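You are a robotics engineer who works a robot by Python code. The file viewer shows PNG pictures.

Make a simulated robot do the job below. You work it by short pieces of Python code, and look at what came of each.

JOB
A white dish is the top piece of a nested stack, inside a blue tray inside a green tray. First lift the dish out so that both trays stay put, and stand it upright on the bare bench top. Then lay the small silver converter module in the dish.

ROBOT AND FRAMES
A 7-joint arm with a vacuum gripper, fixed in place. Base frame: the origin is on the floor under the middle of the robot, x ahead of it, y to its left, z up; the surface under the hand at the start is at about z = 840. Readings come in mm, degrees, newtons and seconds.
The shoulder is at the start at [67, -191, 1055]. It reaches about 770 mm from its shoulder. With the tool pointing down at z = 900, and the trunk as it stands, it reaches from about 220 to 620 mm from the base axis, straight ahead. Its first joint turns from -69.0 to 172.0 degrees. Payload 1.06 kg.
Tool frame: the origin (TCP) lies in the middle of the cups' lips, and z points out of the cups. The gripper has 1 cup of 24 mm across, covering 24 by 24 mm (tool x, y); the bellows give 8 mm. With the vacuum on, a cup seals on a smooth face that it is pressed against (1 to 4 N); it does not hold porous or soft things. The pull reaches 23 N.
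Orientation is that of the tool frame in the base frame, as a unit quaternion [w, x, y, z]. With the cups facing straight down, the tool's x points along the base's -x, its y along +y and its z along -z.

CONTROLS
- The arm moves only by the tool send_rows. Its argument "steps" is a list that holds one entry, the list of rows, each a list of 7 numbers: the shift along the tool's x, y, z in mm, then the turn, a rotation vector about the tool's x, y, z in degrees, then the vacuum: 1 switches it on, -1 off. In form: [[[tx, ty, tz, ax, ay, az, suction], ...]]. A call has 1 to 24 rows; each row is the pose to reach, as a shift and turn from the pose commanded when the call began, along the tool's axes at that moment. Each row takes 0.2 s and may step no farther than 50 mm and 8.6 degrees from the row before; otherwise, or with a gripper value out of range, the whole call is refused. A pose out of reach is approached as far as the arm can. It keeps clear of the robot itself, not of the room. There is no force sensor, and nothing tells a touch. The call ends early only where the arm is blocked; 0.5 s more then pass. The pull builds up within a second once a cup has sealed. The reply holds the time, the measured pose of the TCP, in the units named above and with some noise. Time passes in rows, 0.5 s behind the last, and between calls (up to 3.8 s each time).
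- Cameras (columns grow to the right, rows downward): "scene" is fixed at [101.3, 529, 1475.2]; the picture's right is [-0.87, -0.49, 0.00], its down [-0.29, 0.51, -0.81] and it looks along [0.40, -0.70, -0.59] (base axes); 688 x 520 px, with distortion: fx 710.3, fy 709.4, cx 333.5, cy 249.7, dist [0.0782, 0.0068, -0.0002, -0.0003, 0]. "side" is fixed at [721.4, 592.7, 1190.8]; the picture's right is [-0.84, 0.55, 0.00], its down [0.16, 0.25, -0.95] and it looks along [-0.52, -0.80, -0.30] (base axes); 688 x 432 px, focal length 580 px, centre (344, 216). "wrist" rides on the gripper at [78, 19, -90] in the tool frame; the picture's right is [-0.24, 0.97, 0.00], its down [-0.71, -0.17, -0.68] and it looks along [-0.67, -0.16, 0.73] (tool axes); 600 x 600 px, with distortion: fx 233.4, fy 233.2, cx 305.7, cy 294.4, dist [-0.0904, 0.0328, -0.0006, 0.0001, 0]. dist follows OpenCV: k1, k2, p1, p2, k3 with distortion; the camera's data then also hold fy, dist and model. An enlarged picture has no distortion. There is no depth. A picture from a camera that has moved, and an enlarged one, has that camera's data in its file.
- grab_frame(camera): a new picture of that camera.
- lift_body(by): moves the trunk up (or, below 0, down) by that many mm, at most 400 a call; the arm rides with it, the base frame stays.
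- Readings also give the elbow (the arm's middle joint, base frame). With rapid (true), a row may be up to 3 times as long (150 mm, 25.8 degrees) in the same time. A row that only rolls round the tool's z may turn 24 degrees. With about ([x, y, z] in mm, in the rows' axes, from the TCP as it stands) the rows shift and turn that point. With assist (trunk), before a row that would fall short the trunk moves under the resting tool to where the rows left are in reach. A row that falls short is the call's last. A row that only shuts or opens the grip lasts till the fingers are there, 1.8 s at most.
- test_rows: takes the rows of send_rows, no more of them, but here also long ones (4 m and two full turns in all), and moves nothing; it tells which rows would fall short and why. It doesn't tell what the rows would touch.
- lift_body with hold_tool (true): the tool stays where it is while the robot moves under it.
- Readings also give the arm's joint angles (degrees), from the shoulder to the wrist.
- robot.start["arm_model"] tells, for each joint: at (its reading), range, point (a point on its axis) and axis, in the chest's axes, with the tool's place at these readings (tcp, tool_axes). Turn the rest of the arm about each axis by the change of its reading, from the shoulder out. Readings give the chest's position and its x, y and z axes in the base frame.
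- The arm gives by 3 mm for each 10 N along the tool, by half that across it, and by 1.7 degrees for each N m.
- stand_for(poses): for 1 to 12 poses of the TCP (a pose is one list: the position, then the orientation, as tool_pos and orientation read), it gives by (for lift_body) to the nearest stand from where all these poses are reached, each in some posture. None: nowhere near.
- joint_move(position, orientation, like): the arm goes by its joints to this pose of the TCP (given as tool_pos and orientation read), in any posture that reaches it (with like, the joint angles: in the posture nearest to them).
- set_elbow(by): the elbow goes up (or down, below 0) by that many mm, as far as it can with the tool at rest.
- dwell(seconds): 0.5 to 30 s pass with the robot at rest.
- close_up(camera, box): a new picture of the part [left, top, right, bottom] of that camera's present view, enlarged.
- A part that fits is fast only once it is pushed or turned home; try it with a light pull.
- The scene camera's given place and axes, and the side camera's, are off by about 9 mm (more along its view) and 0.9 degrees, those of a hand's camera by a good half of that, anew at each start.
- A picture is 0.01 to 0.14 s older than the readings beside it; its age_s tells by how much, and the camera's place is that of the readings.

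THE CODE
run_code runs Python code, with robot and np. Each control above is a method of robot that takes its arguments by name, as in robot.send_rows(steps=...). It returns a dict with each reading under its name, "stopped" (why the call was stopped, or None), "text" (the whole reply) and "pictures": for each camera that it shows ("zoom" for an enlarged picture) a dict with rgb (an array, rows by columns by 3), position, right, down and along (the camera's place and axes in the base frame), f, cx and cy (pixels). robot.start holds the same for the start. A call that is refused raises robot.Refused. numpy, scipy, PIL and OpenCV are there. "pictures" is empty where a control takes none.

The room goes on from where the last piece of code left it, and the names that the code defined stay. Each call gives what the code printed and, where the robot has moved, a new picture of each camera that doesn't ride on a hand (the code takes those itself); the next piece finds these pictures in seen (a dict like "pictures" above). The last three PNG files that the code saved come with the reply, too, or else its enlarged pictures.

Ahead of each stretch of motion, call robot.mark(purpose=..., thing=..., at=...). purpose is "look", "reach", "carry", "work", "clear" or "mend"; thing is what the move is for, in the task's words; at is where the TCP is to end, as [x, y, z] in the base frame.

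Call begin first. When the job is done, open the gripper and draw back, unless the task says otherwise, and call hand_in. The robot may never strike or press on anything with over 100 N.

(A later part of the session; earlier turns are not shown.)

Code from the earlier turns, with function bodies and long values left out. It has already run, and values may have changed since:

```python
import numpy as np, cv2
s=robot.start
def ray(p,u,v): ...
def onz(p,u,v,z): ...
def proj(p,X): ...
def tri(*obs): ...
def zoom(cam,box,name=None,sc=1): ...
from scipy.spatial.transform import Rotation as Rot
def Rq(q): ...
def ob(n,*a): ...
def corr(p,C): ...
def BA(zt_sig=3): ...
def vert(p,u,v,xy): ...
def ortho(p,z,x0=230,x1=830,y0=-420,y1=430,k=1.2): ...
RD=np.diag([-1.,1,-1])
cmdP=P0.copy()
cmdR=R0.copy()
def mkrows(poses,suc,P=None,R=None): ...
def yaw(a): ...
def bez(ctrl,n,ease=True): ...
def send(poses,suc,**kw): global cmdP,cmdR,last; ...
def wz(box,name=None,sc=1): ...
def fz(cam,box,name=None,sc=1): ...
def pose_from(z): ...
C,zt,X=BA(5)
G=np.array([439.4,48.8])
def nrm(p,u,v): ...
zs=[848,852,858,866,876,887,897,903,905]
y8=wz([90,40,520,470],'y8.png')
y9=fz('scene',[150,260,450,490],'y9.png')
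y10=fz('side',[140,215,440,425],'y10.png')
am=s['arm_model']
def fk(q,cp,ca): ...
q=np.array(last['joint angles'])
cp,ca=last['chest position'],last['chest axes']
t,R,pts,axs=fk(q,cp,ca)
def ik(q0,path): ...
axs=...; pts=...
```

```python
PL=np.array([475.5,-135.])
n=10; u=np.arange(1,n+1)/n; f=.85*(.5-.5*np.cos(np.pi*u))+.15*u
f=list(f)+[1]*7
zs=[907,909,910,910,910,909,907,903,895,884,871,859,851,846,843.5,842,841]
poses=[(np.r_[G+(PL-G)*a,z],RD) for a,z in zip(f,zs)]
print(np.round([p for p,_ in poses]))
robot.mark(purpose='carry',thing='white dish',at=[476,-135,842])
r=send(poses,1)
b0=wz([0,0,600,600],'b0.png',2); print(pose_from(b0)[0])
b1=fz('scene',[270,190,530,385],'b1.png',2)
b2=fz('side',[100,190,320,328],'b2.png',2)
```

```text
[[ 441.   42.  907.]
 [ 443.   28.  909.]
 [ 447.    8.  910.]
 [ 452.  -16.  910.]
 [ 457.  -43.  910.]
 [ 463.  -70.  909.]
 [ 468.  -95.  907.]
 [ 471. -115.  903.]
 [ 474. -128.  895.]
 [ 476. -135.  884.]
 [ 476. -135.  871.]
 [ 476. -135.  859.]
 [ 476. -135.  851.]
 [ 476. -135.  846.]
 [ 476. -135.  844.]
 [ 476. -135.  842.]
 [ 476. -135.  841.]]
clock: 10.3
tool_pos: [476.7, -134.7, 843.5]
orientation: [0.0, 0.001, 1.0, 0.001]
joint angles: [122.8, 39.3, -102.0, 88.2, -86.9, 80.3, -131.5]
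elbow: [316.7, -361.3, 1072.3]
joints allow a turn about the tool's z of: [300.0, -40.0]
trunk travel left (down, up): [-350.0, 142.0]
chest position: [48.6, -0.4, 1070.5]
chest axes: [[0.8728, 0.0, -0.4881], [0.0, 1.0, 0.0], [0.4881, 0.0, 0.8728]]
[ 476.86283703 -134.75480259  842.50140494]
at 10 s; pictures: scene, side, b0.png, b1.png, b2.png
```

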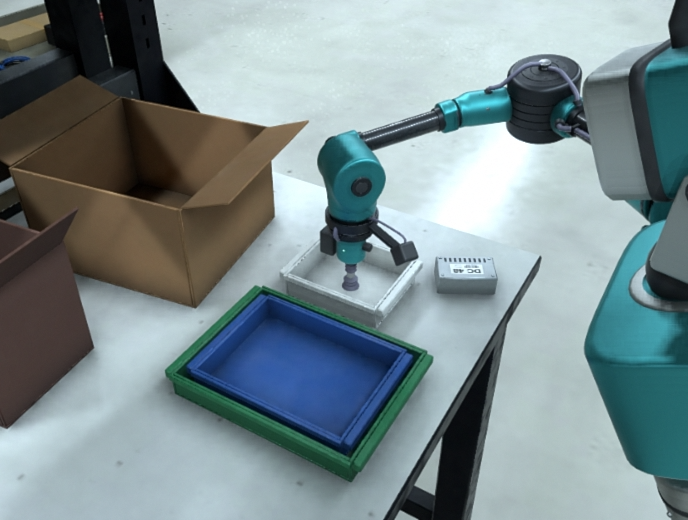

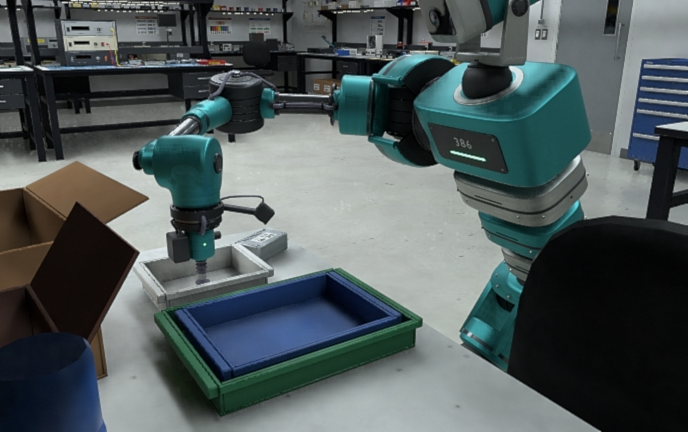

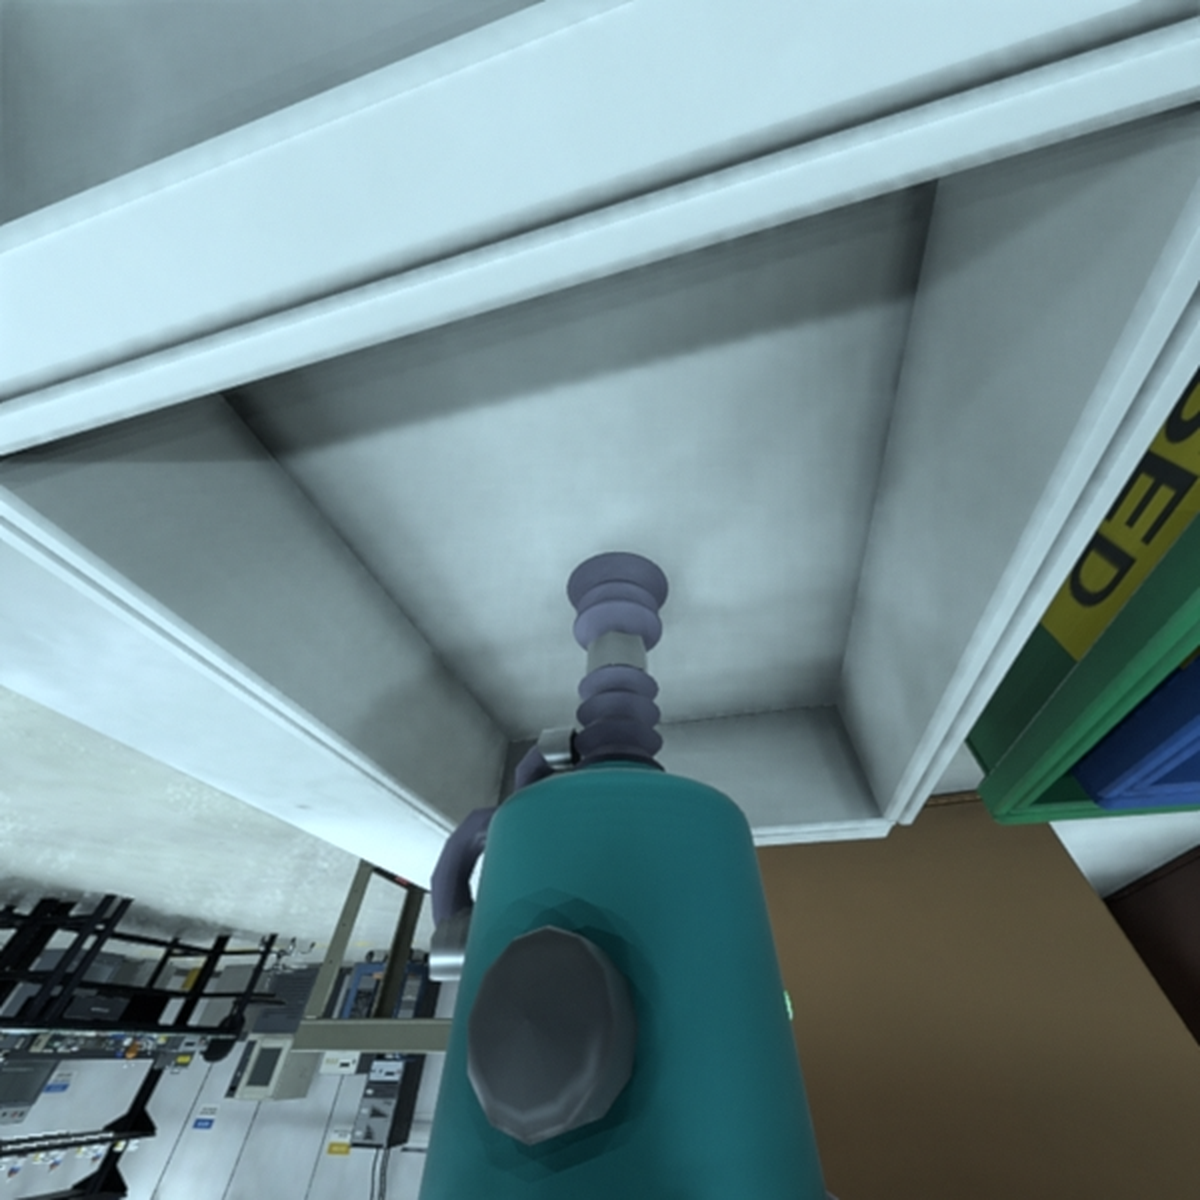

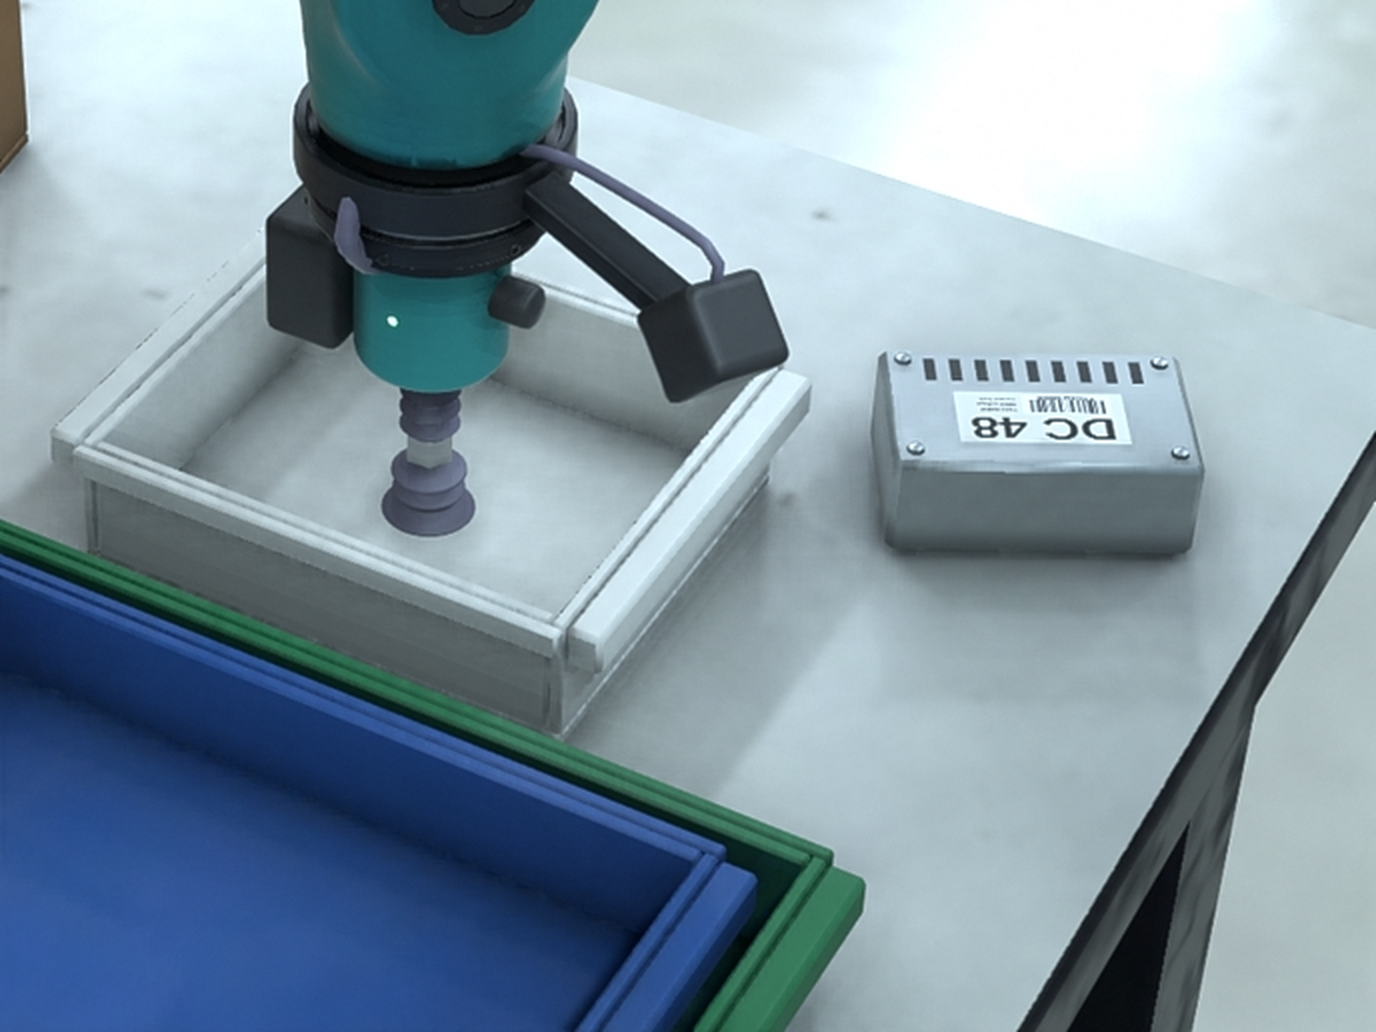

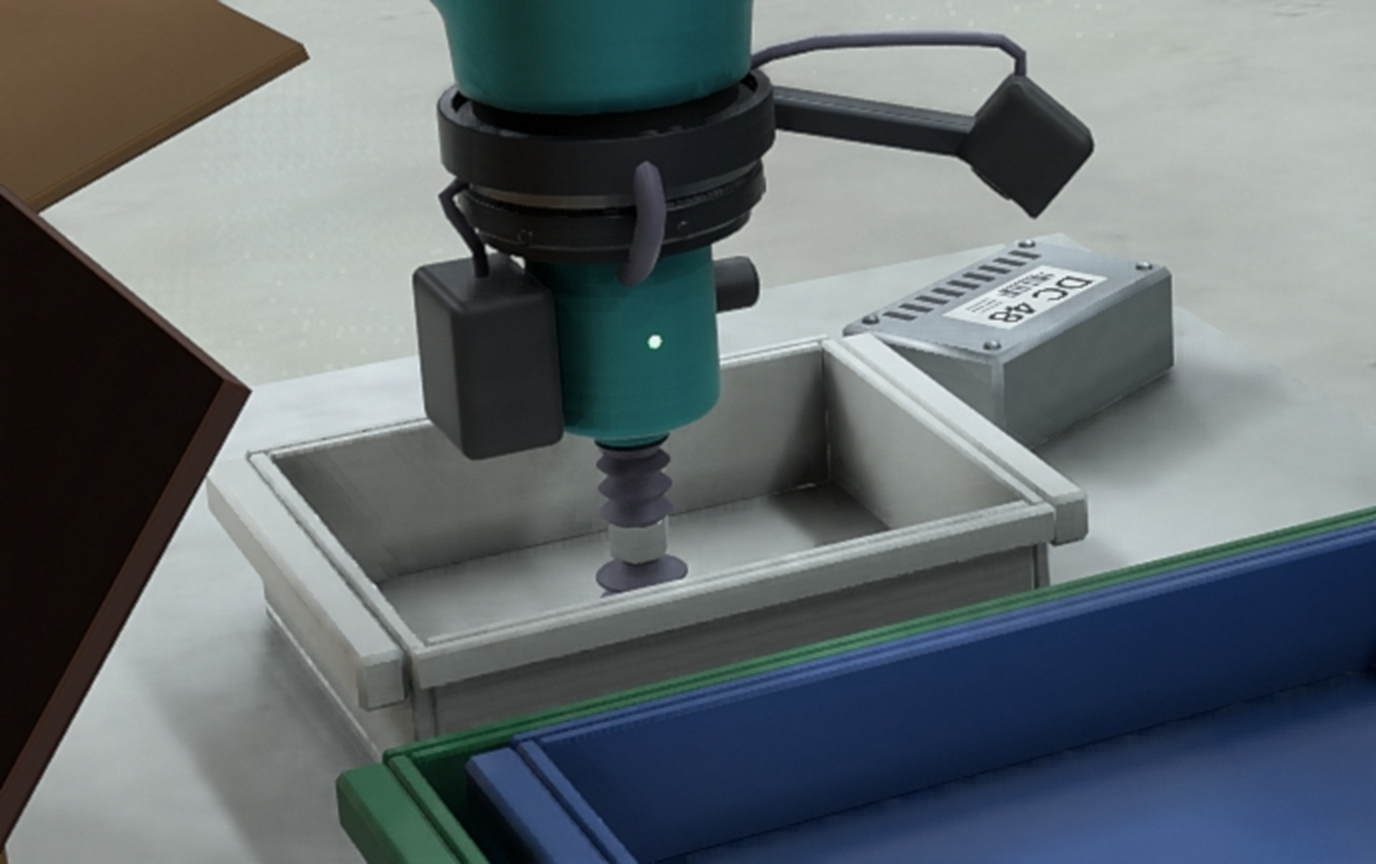

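```python
L=np.mean([X[n] for n in('L1','L2','L3','L4')],0); CC=np.mean([X[n] for n in('sA','sB','sC','sD')],0)
ax=(X['sB']-X['sA']+X['sC']-X['sD']); ang=np.degrees(np.arctan2(ax[1],ax[0])); print(L,CC,ang)
K=L[:2]-[0.9,0.3]
path,_=bez([np.r_[PL,841],np.r_[PL,945],np.r_[K,955],np.r_[K,880]],11)
path+= [np.r_[K,z] for z in(873,869,866.5,865.5)]
print(np.round(path)); print(robot.test_rows(steps=[mkrows([(p,RD) for p in path],-1)])['text'])
robot.mark(purpose='clear',thing='white dish',at=[476,-135,900])
r=send([(cmdP,RD)],-1)
robot.mark(purpose='reach',thing='silver converter module',at=[float(L[0]),float(L[1]),866])
r=send([(p,RD) for p in path],[-1]*12+[1]*3)
c0=wz([150,130,460,440],'c0.png'); print(pose_from(c0)[0],nrm(c0,308,283))
c1=fz('scene',[270,190,530,385],'c1.png',2)
c2=fz('side',[100,190,320,328],'c2.png',2)
```

```text
[ 340.37678303 -220.90883374  870.7085456 ] [ 342.58674924 -225.40876875  871.17005272] 28.64043448304174
[[ 475. -135.  850.]
 [ 473. -137.  866.]
 [ 465. -141.  885.]
 [ 451. -151.  905.]
 [ 429. -164.  921.]
 [ 404. -180.  928.]
 [ 379. -196.  927.]
 [ 358. -209.  919.]
 [ 345. -218.  904.]
 [ 340. -221.  889.]
 [ 339. -221.  880.]
 [ 339. -221.  873.]
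 [ 339. -221.  869.]
 [ 339. -221.  866.]
 [ 339. -221.  866.]]
every row is in reach
clock: 11.1
tool_pos: [477.4, -134.1, 840.8]
orientation: [0.0, 0.001, 1.0, 0.001]
joint angles: [122.7, 39.3, -102.1, 88.2, -87.0, 80.1, -131.5]
elbow: [315.4, -358.8, 1070.5]
joints allow a turn about the tool's z of: [300.0, -40.0]
trunk travel left (down, up): [-356.0, 137.0]
chest position: [48.7, -0.4, 1070.5]
chest axes: [[0.8727, 0.0, -0.4883], [0.0, 1.0, 0.0], [0.4883, 0.0, 0.8727]]
clock: 14.3
tool_pos: [340.7, -219.5, 868.5]
orientation: [0.0, 0.001, 1.0, 0.001]
joint angles: [123.6, 68.8, -99.2, 122.5, -91.0, 85.0, -126.3]
elbow: [200.6, -462.9, 1070.6]
joints allow a turn about the tool's z of: [290.0, -40.0]
trunk travel left (down, up): [-356.0, 137.0]
chest position: [46.0, -0.3, 1078.3]
chest axes: [[0.8781, -0.0001, -0.4784], [0.0, 1.0, -0.0001], [0.4784, 0.0001, 0.8781]]
[ 339.72592634 -221.74589704  869.87694682] [ 0.01551481 -0.08251058]
at 14 s; pictures: scene, side, c0.png, c1.png, c2.png
```

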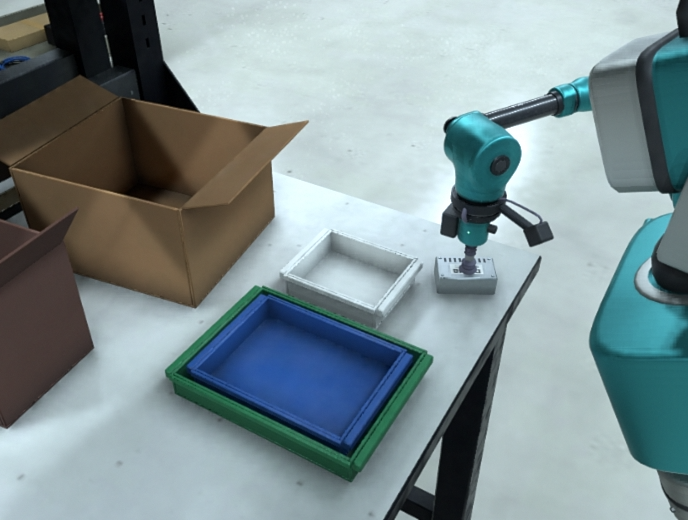

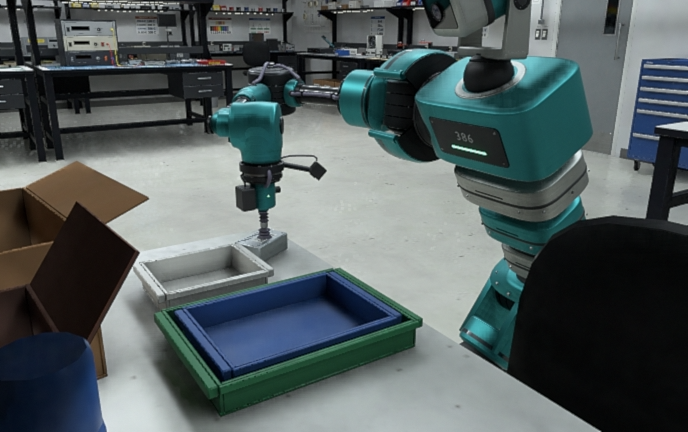

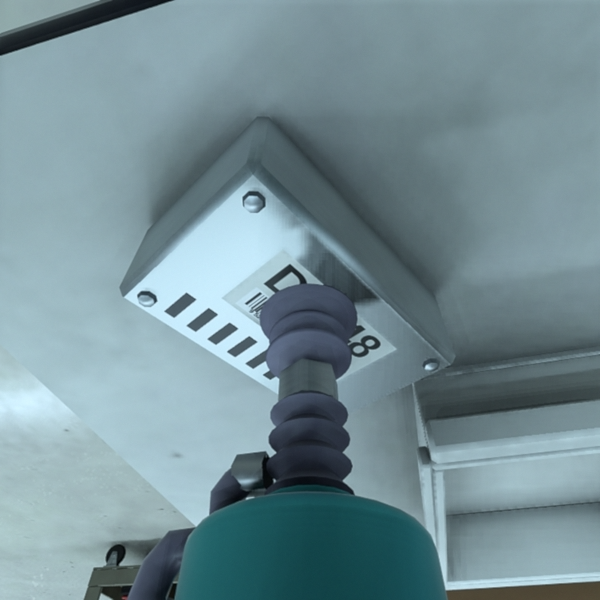

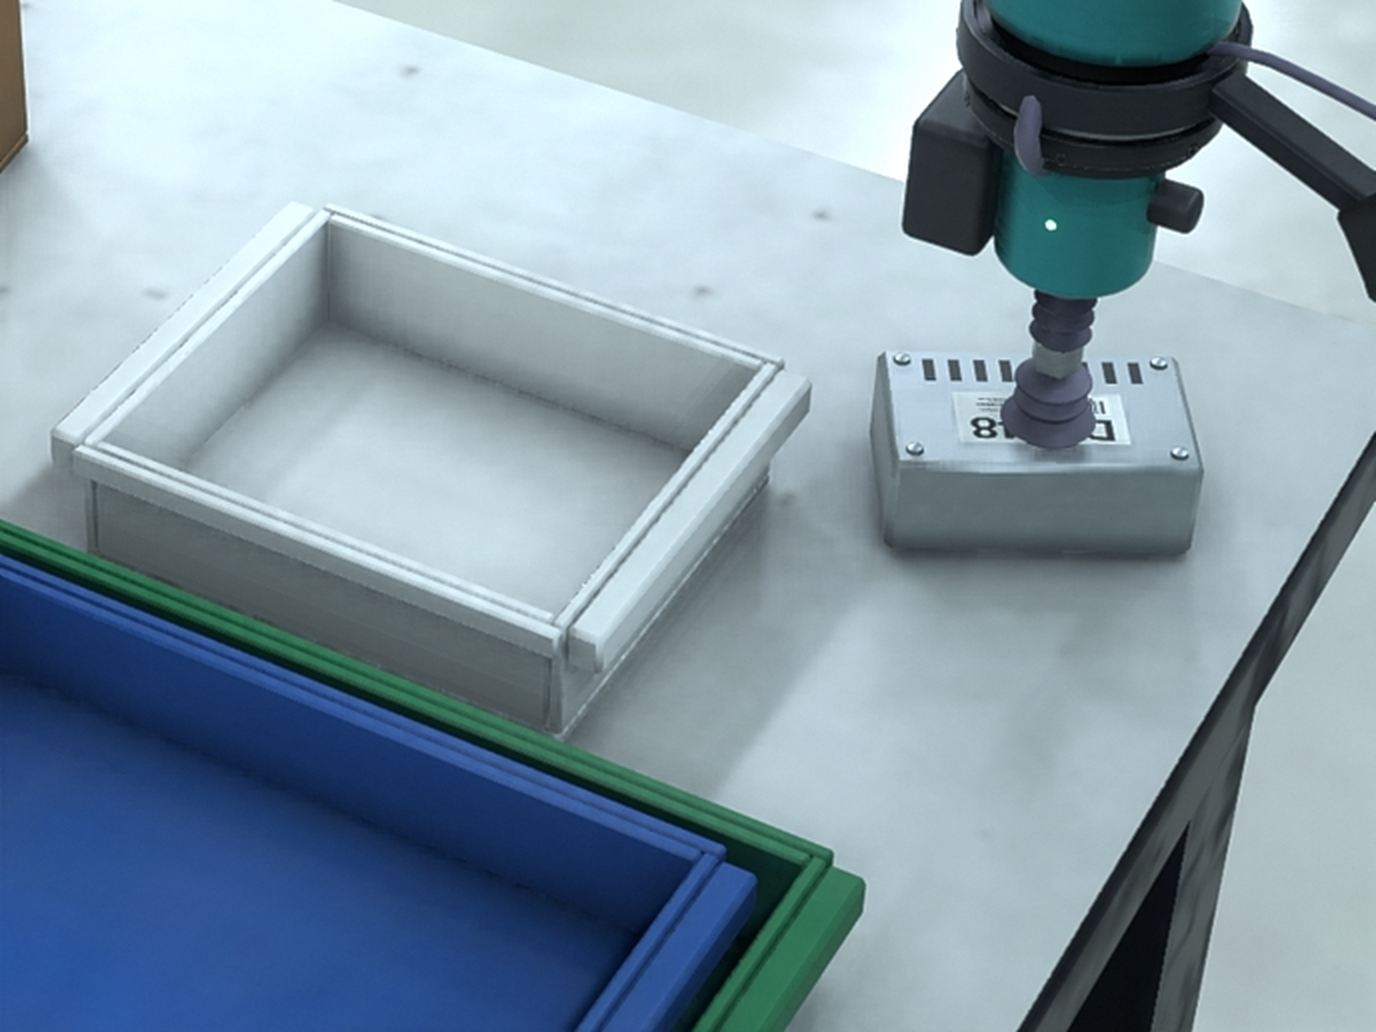

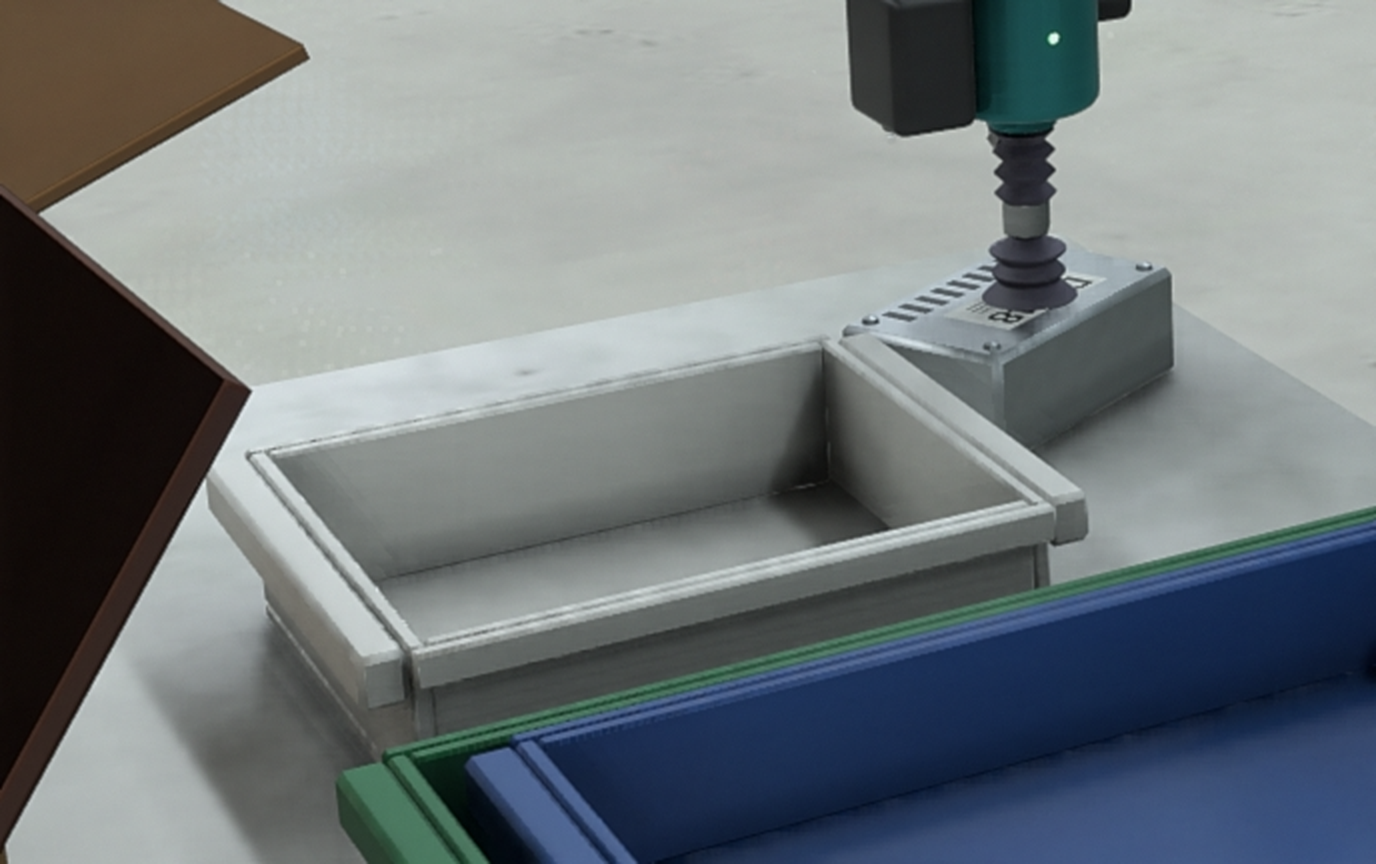

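```python
c1c,c2c=corr(c1,C),corr(c2,C)
DC=[tri((c1c,a/2-.25,b/2-.25),(c2c,c/2-.25,d/2-.25)) for a,b,c,d in[(760,368,826,347),(553,618,1025,502),(103,444,426,642),(329,220,272,458)]]
print(DC); DCc=np.mean([d[0] for d in DC],0); print(DCc)
robot.mark(purpose='carry',thing='silver converter module',at=[476,-130,874])
r=send([(np.r_[K,z],RD) for z in(868,874,884,897,910,920,924)],1)
d0=wz([150,130,460,440],'d0.png'); print(pose_from(d0)[0])
d1=fz('scene',[380,170,560,305],'d1.png')
d2=fz('side',[190,170,340,264],'d2.png')
```

```text
[(array([ 407.9, -191.4,  880.3]), [0.4, 0.4]), (array([409.2, -77.8, 879.9]), [0.1, 0.1]), (array([539.9, -79.7, 879.2]), [0.0, 0.0]), (array([ 539.6, -193. ,  879.7]), [0.1, 0.1])]
[ 474.15  -135.475  879.775]
clock: 16.1
tool_pos: [341.1, -220.6, 923.9]
orientation: [0.0, 0.001, 1.0, 0.001]
joint angles: [128.7, 68.8, -93.8, 122.0, -83.9, 92.7, -126.7]
elbow: [200.8, -461.5, 1090.2]
joints allow a turn about the tool's z of: [300.0, -40.0]
trunk travel left (down, up): [-363.0, 129.0]
chest position: [46.4, -0.4, 1078.2]
chest axes: [[0.8779, 0.0, -0.4789], [0.0, 1.0, 0.0], [0.4789, 0.0, 0.8779]]
[ 340.26525281 -220.42310355  924.08696994]
at 16 s; pictures: scene, side, d0.png, d1.png, d2.png
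```

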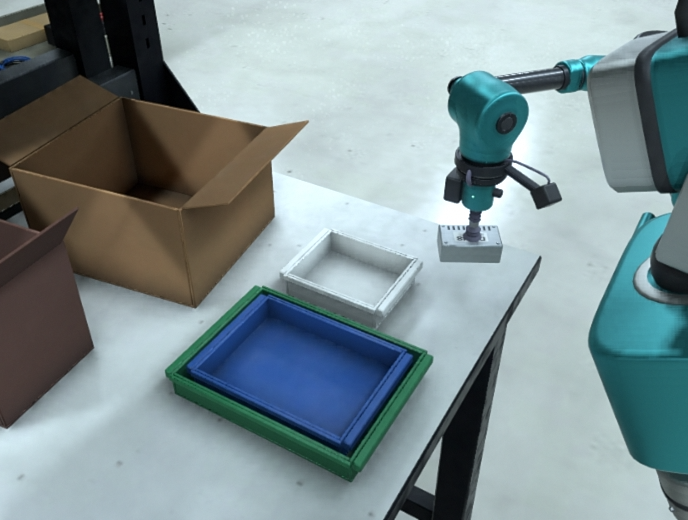

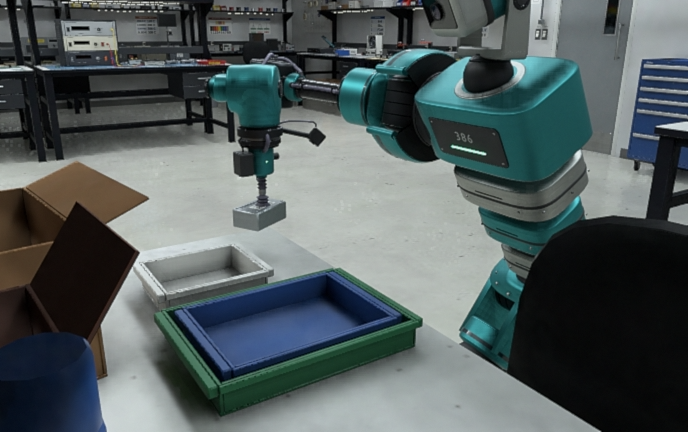

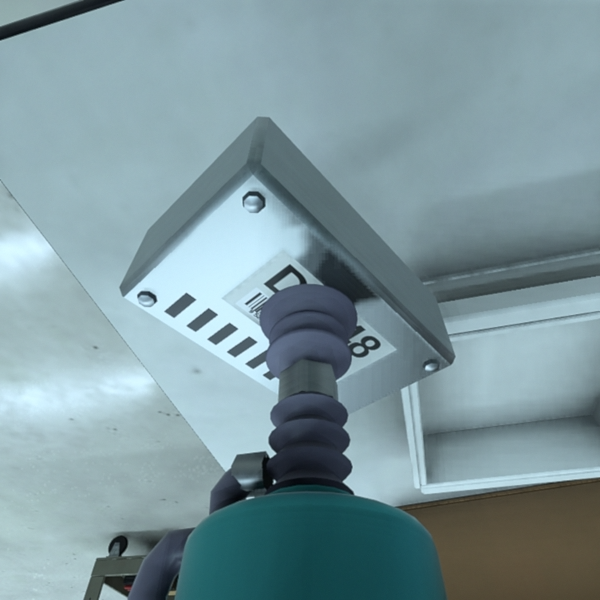

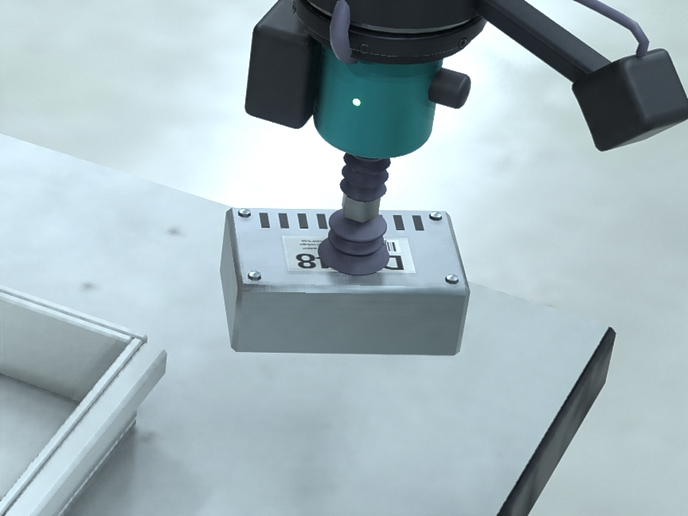

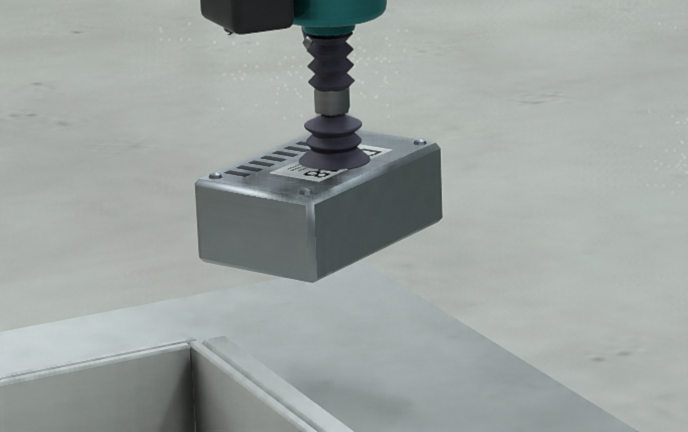

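```python
PC=np.array([473.3,-129.])
n=9; u=np.arange(1,n+1)/n; f=list(.85*(.5-.5*np.cos(np.pi*u))+.15*u)+[1]*7
zs=[929,933,935,936,935,933,929,922,912,900,889,881,876.5,874.5,873,872.3]
poses=[(np.r_[K+(PC-K)*a,z],yaw(-29*a)) for a,z in zip(f,zs)]
print(robot.test_rows(steps=[mkrows(poses,1)])['text'])
robot.mark(purpose='carry',thing='silver converter module',at=[474,-129,874])
r=send(poses,1)
e0=wz([90,40,520,470],'e0.png'); print(pose_from(e0)[0])
e1=fz('scene',[265,205,445,340],'e1.png')
e2=fz('side',[125,215,285,315],'e2.png')
```

```text
every row is in reach
clock: 19.4
tool_pos: [473.9, -128.2, 873.4]
orientation: [0.001, 0.251, 0.968, 0.0]
joint angles: [123.5, 39.0, -98.3, 88.9, -86.3, 84.6, -101.5]
elbow: [317.1, -357.5, 1082.0]
joints allow a turn about the tool's z of: [270.0, -70.0]
trunk travel left (down, up): [-363.0, 129.0]
chest position: [48.4, -0.6, 1074.1]
chest axes: [[0.8753, 0.0, -0.4835], [0.0, 1.0, 0.0], [0.4835, 0.0, 0.8753]]
[ 473.0404862  -129.92782145  874.70474146]
at 19 s; pictures: scene, side, e0.png, e1.png, e2.png
```

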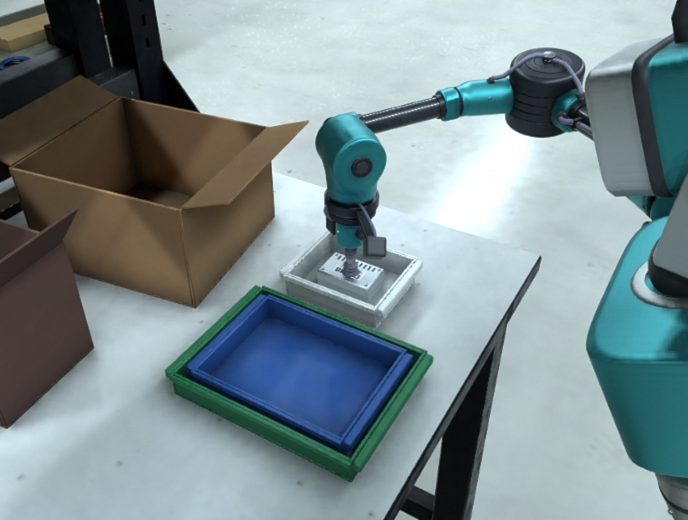

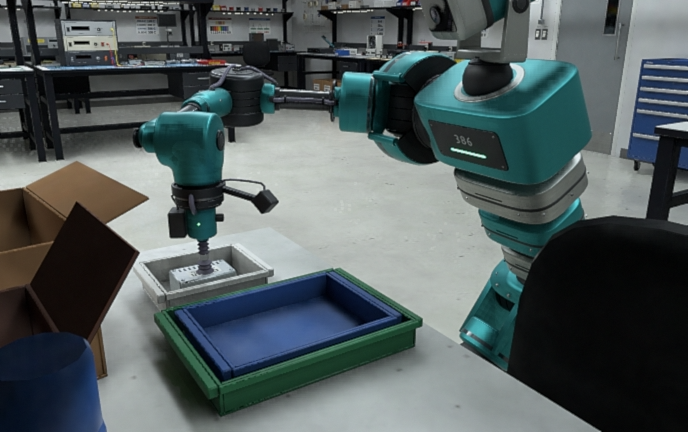

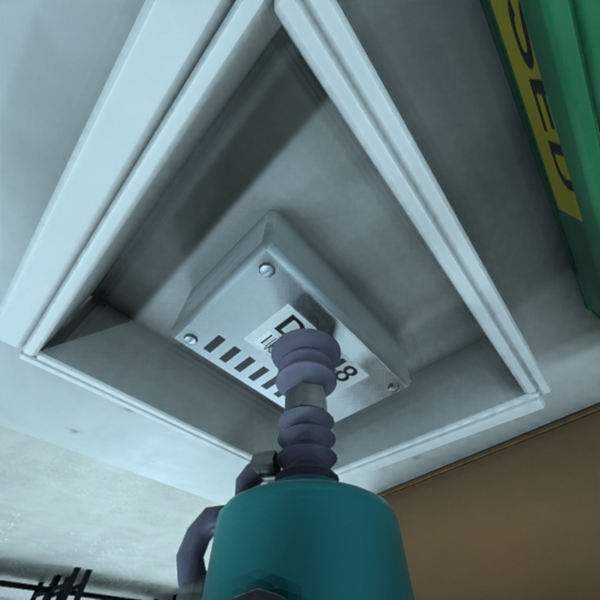

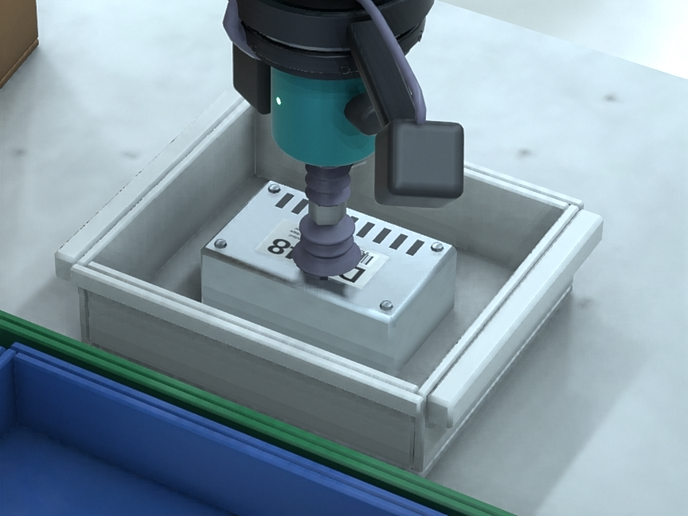

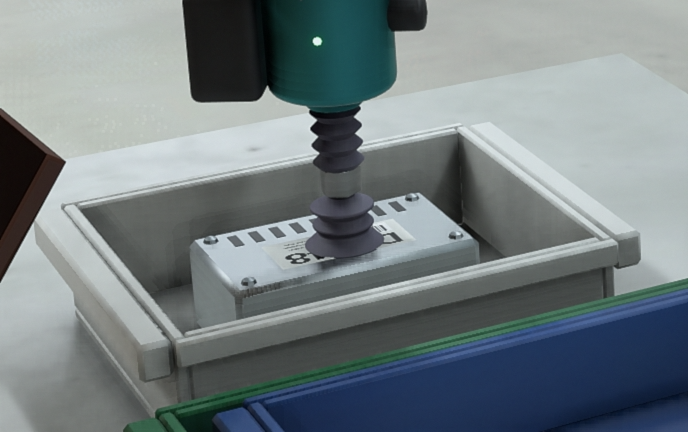

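```python
E=np.array([435,-130,1010.])
robot.mark(purpose='clear',thing='silver converter module',at=E.tolist())
r=send([(cmdP,cmdR)],-1)
path,_=bez([cmdP,cmdP+[0,0,80],E],7)
r=send([(p,cmdR) for p in path],-1)
f0=wz([100,0,600,400],'f0.png')
f1=fz('scene',[150,210,520,490],'f1.png',2)
f2=fz('side',[115,215,440,420],'f2.png',2)
```

```text
clock: 20.0
tool_pos: [474.0, -128.3, 873.0]
orientation: [0.001, 0.251, 0.968, 0.0]
joint angles: [123.4, 39.1, -98.3, 88.9, -86.4, 84.5, -101.5]
elbow: [317.1, -357.5, 1082.0]
joints allow a turn about the tool's z of: [270.0, -70.0]
trunk travel left (down, up): [-363.0, 129.0]
chest position: [48.4, -0.6, 1074.1]
chest axes: [[0.8753, 0.0, -0.4836], [0.0, 1.0, 0.0], [0.4836, 0.0, 0.8753]]
clock: 21.9
tool_pos: [435.6, -128.9, 1009.0]
orientation: [0.001, 0.251, 0.968, 0.0]
joint angles: [133.8, 41.4, -90.1, 94.3, -77.4, 99.3, -96.9]
elbow: [302.1, -368.5, 1141.2]
joints allow a turn about the tool's z of: [280.0, -70.0]
trunk travel left (down, up): [-363.0, 129.0]
chest position: [46.2, -0.4, 1082.1]
chest axes: [[0.8823, 0.0, -0.4707], [0.0, 1.0, 0.0], [0.4707, 0.0, 0.8823]]
at 22 s; pictures: scene, side, f0.png, f1.png, f2.png
```

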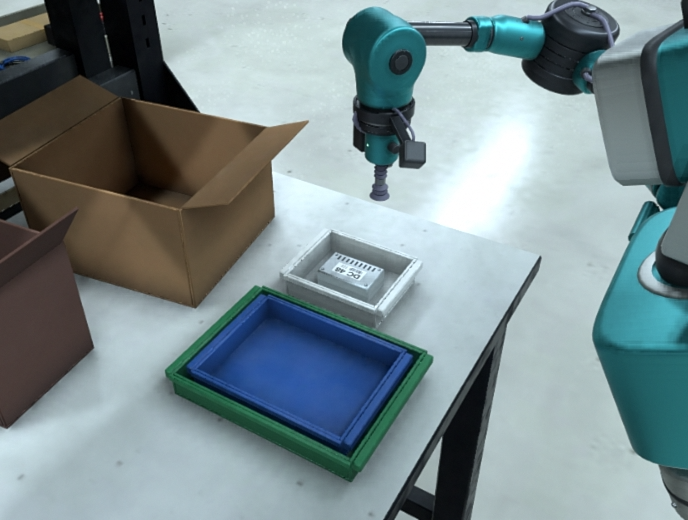

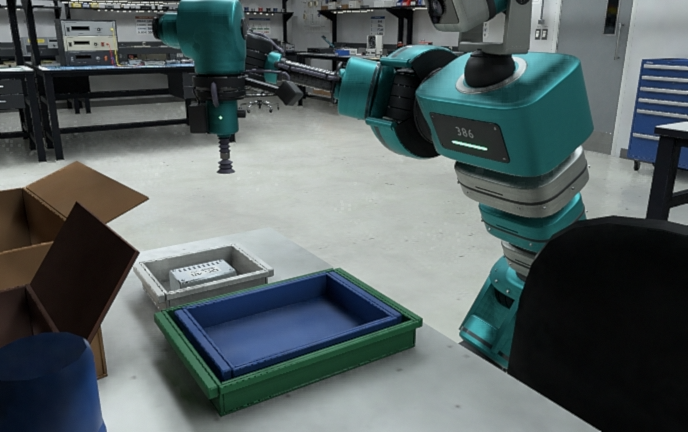

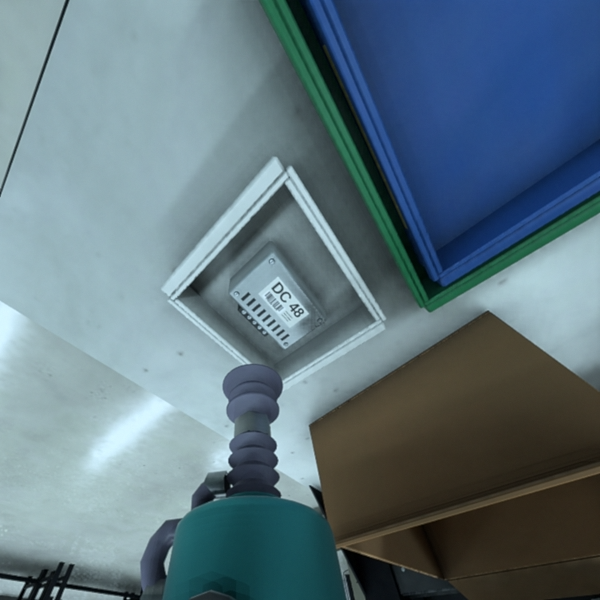

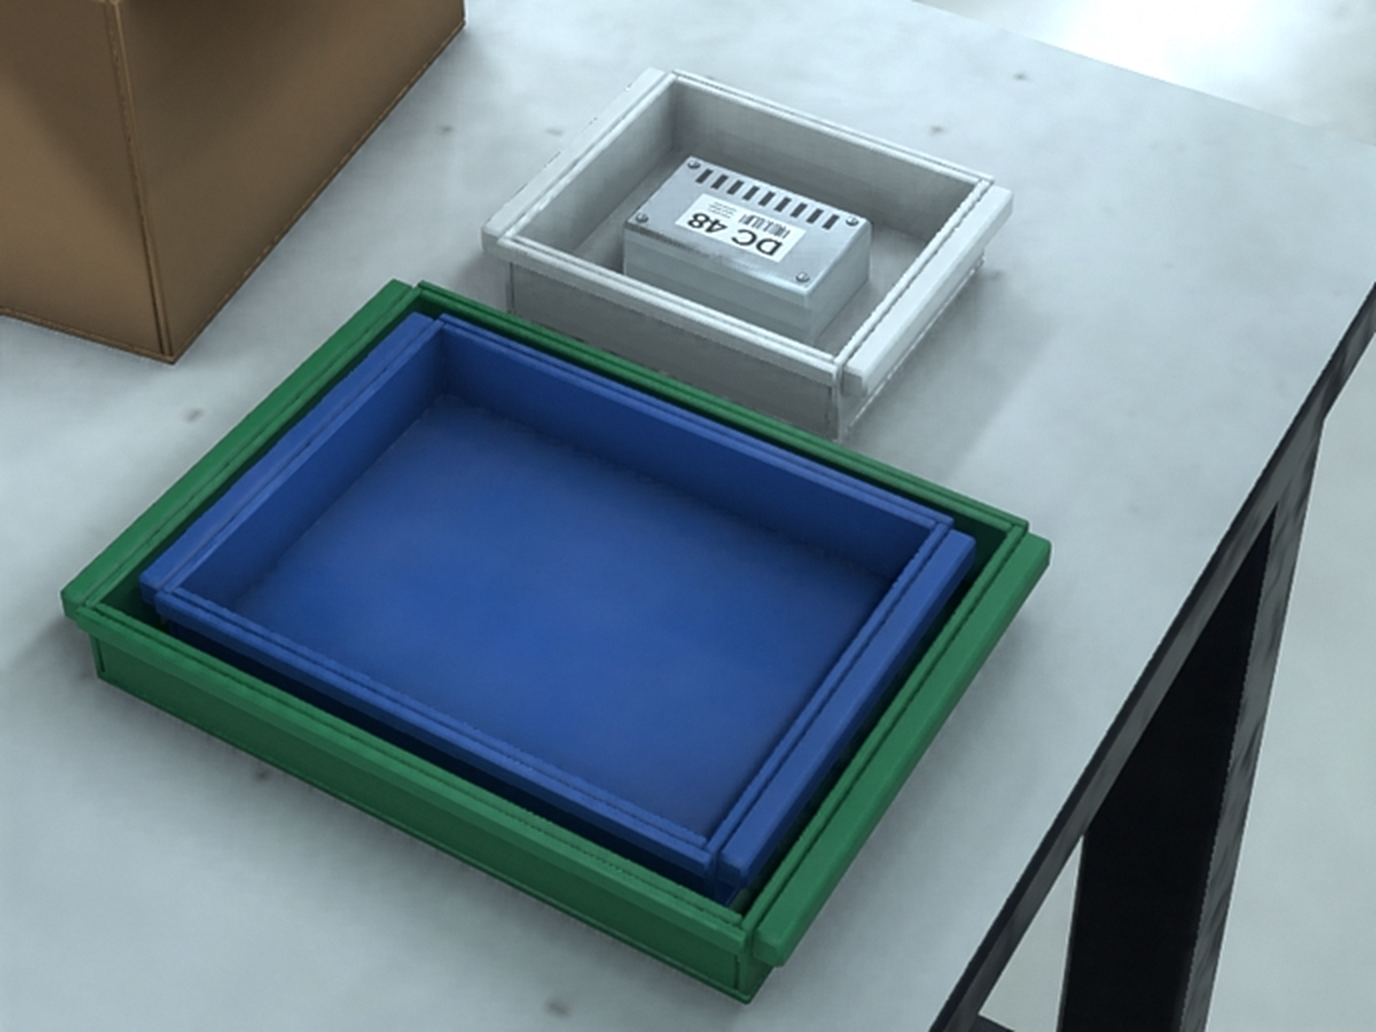

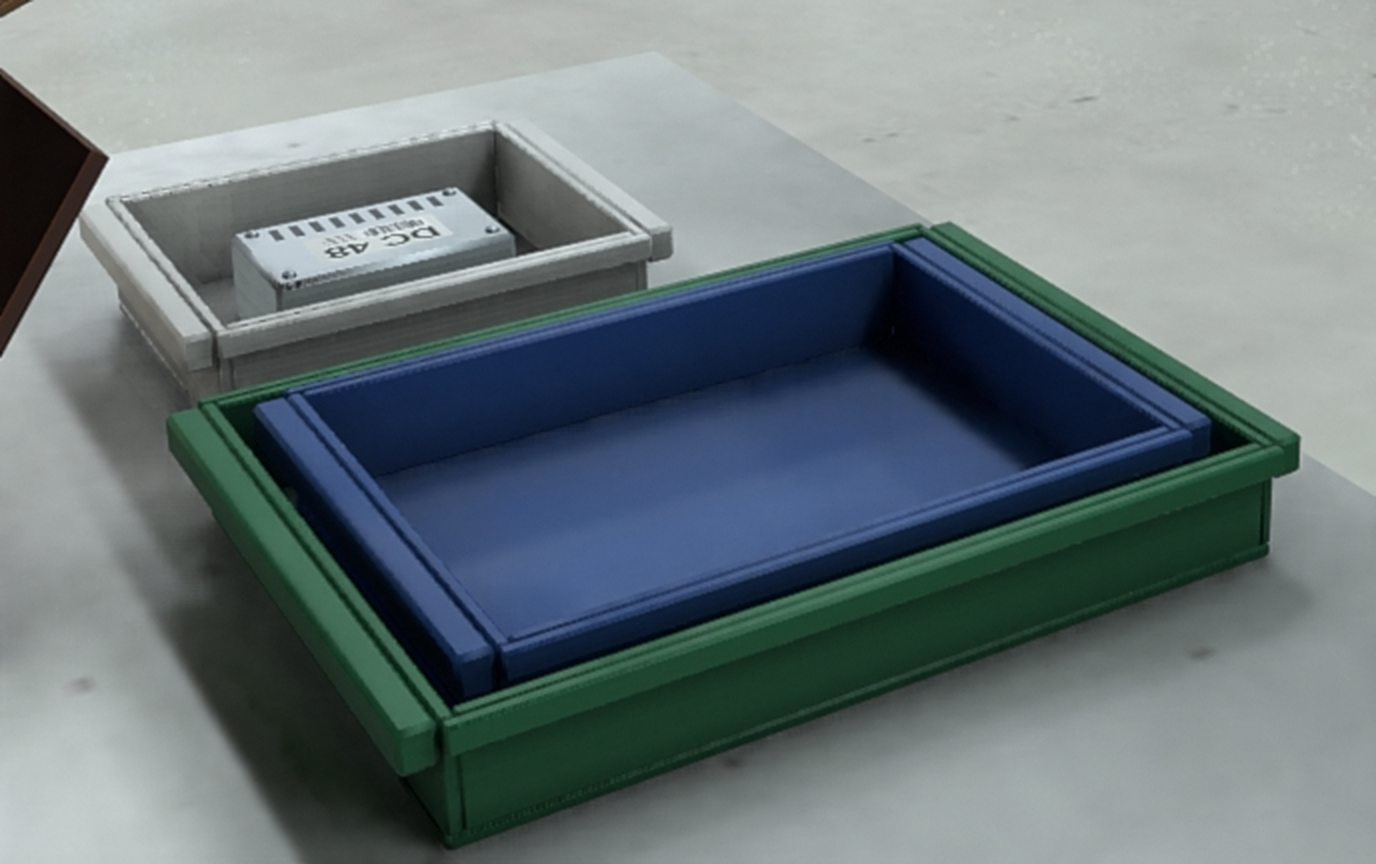

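Request:
hand_in()

```text
Handed in.
```

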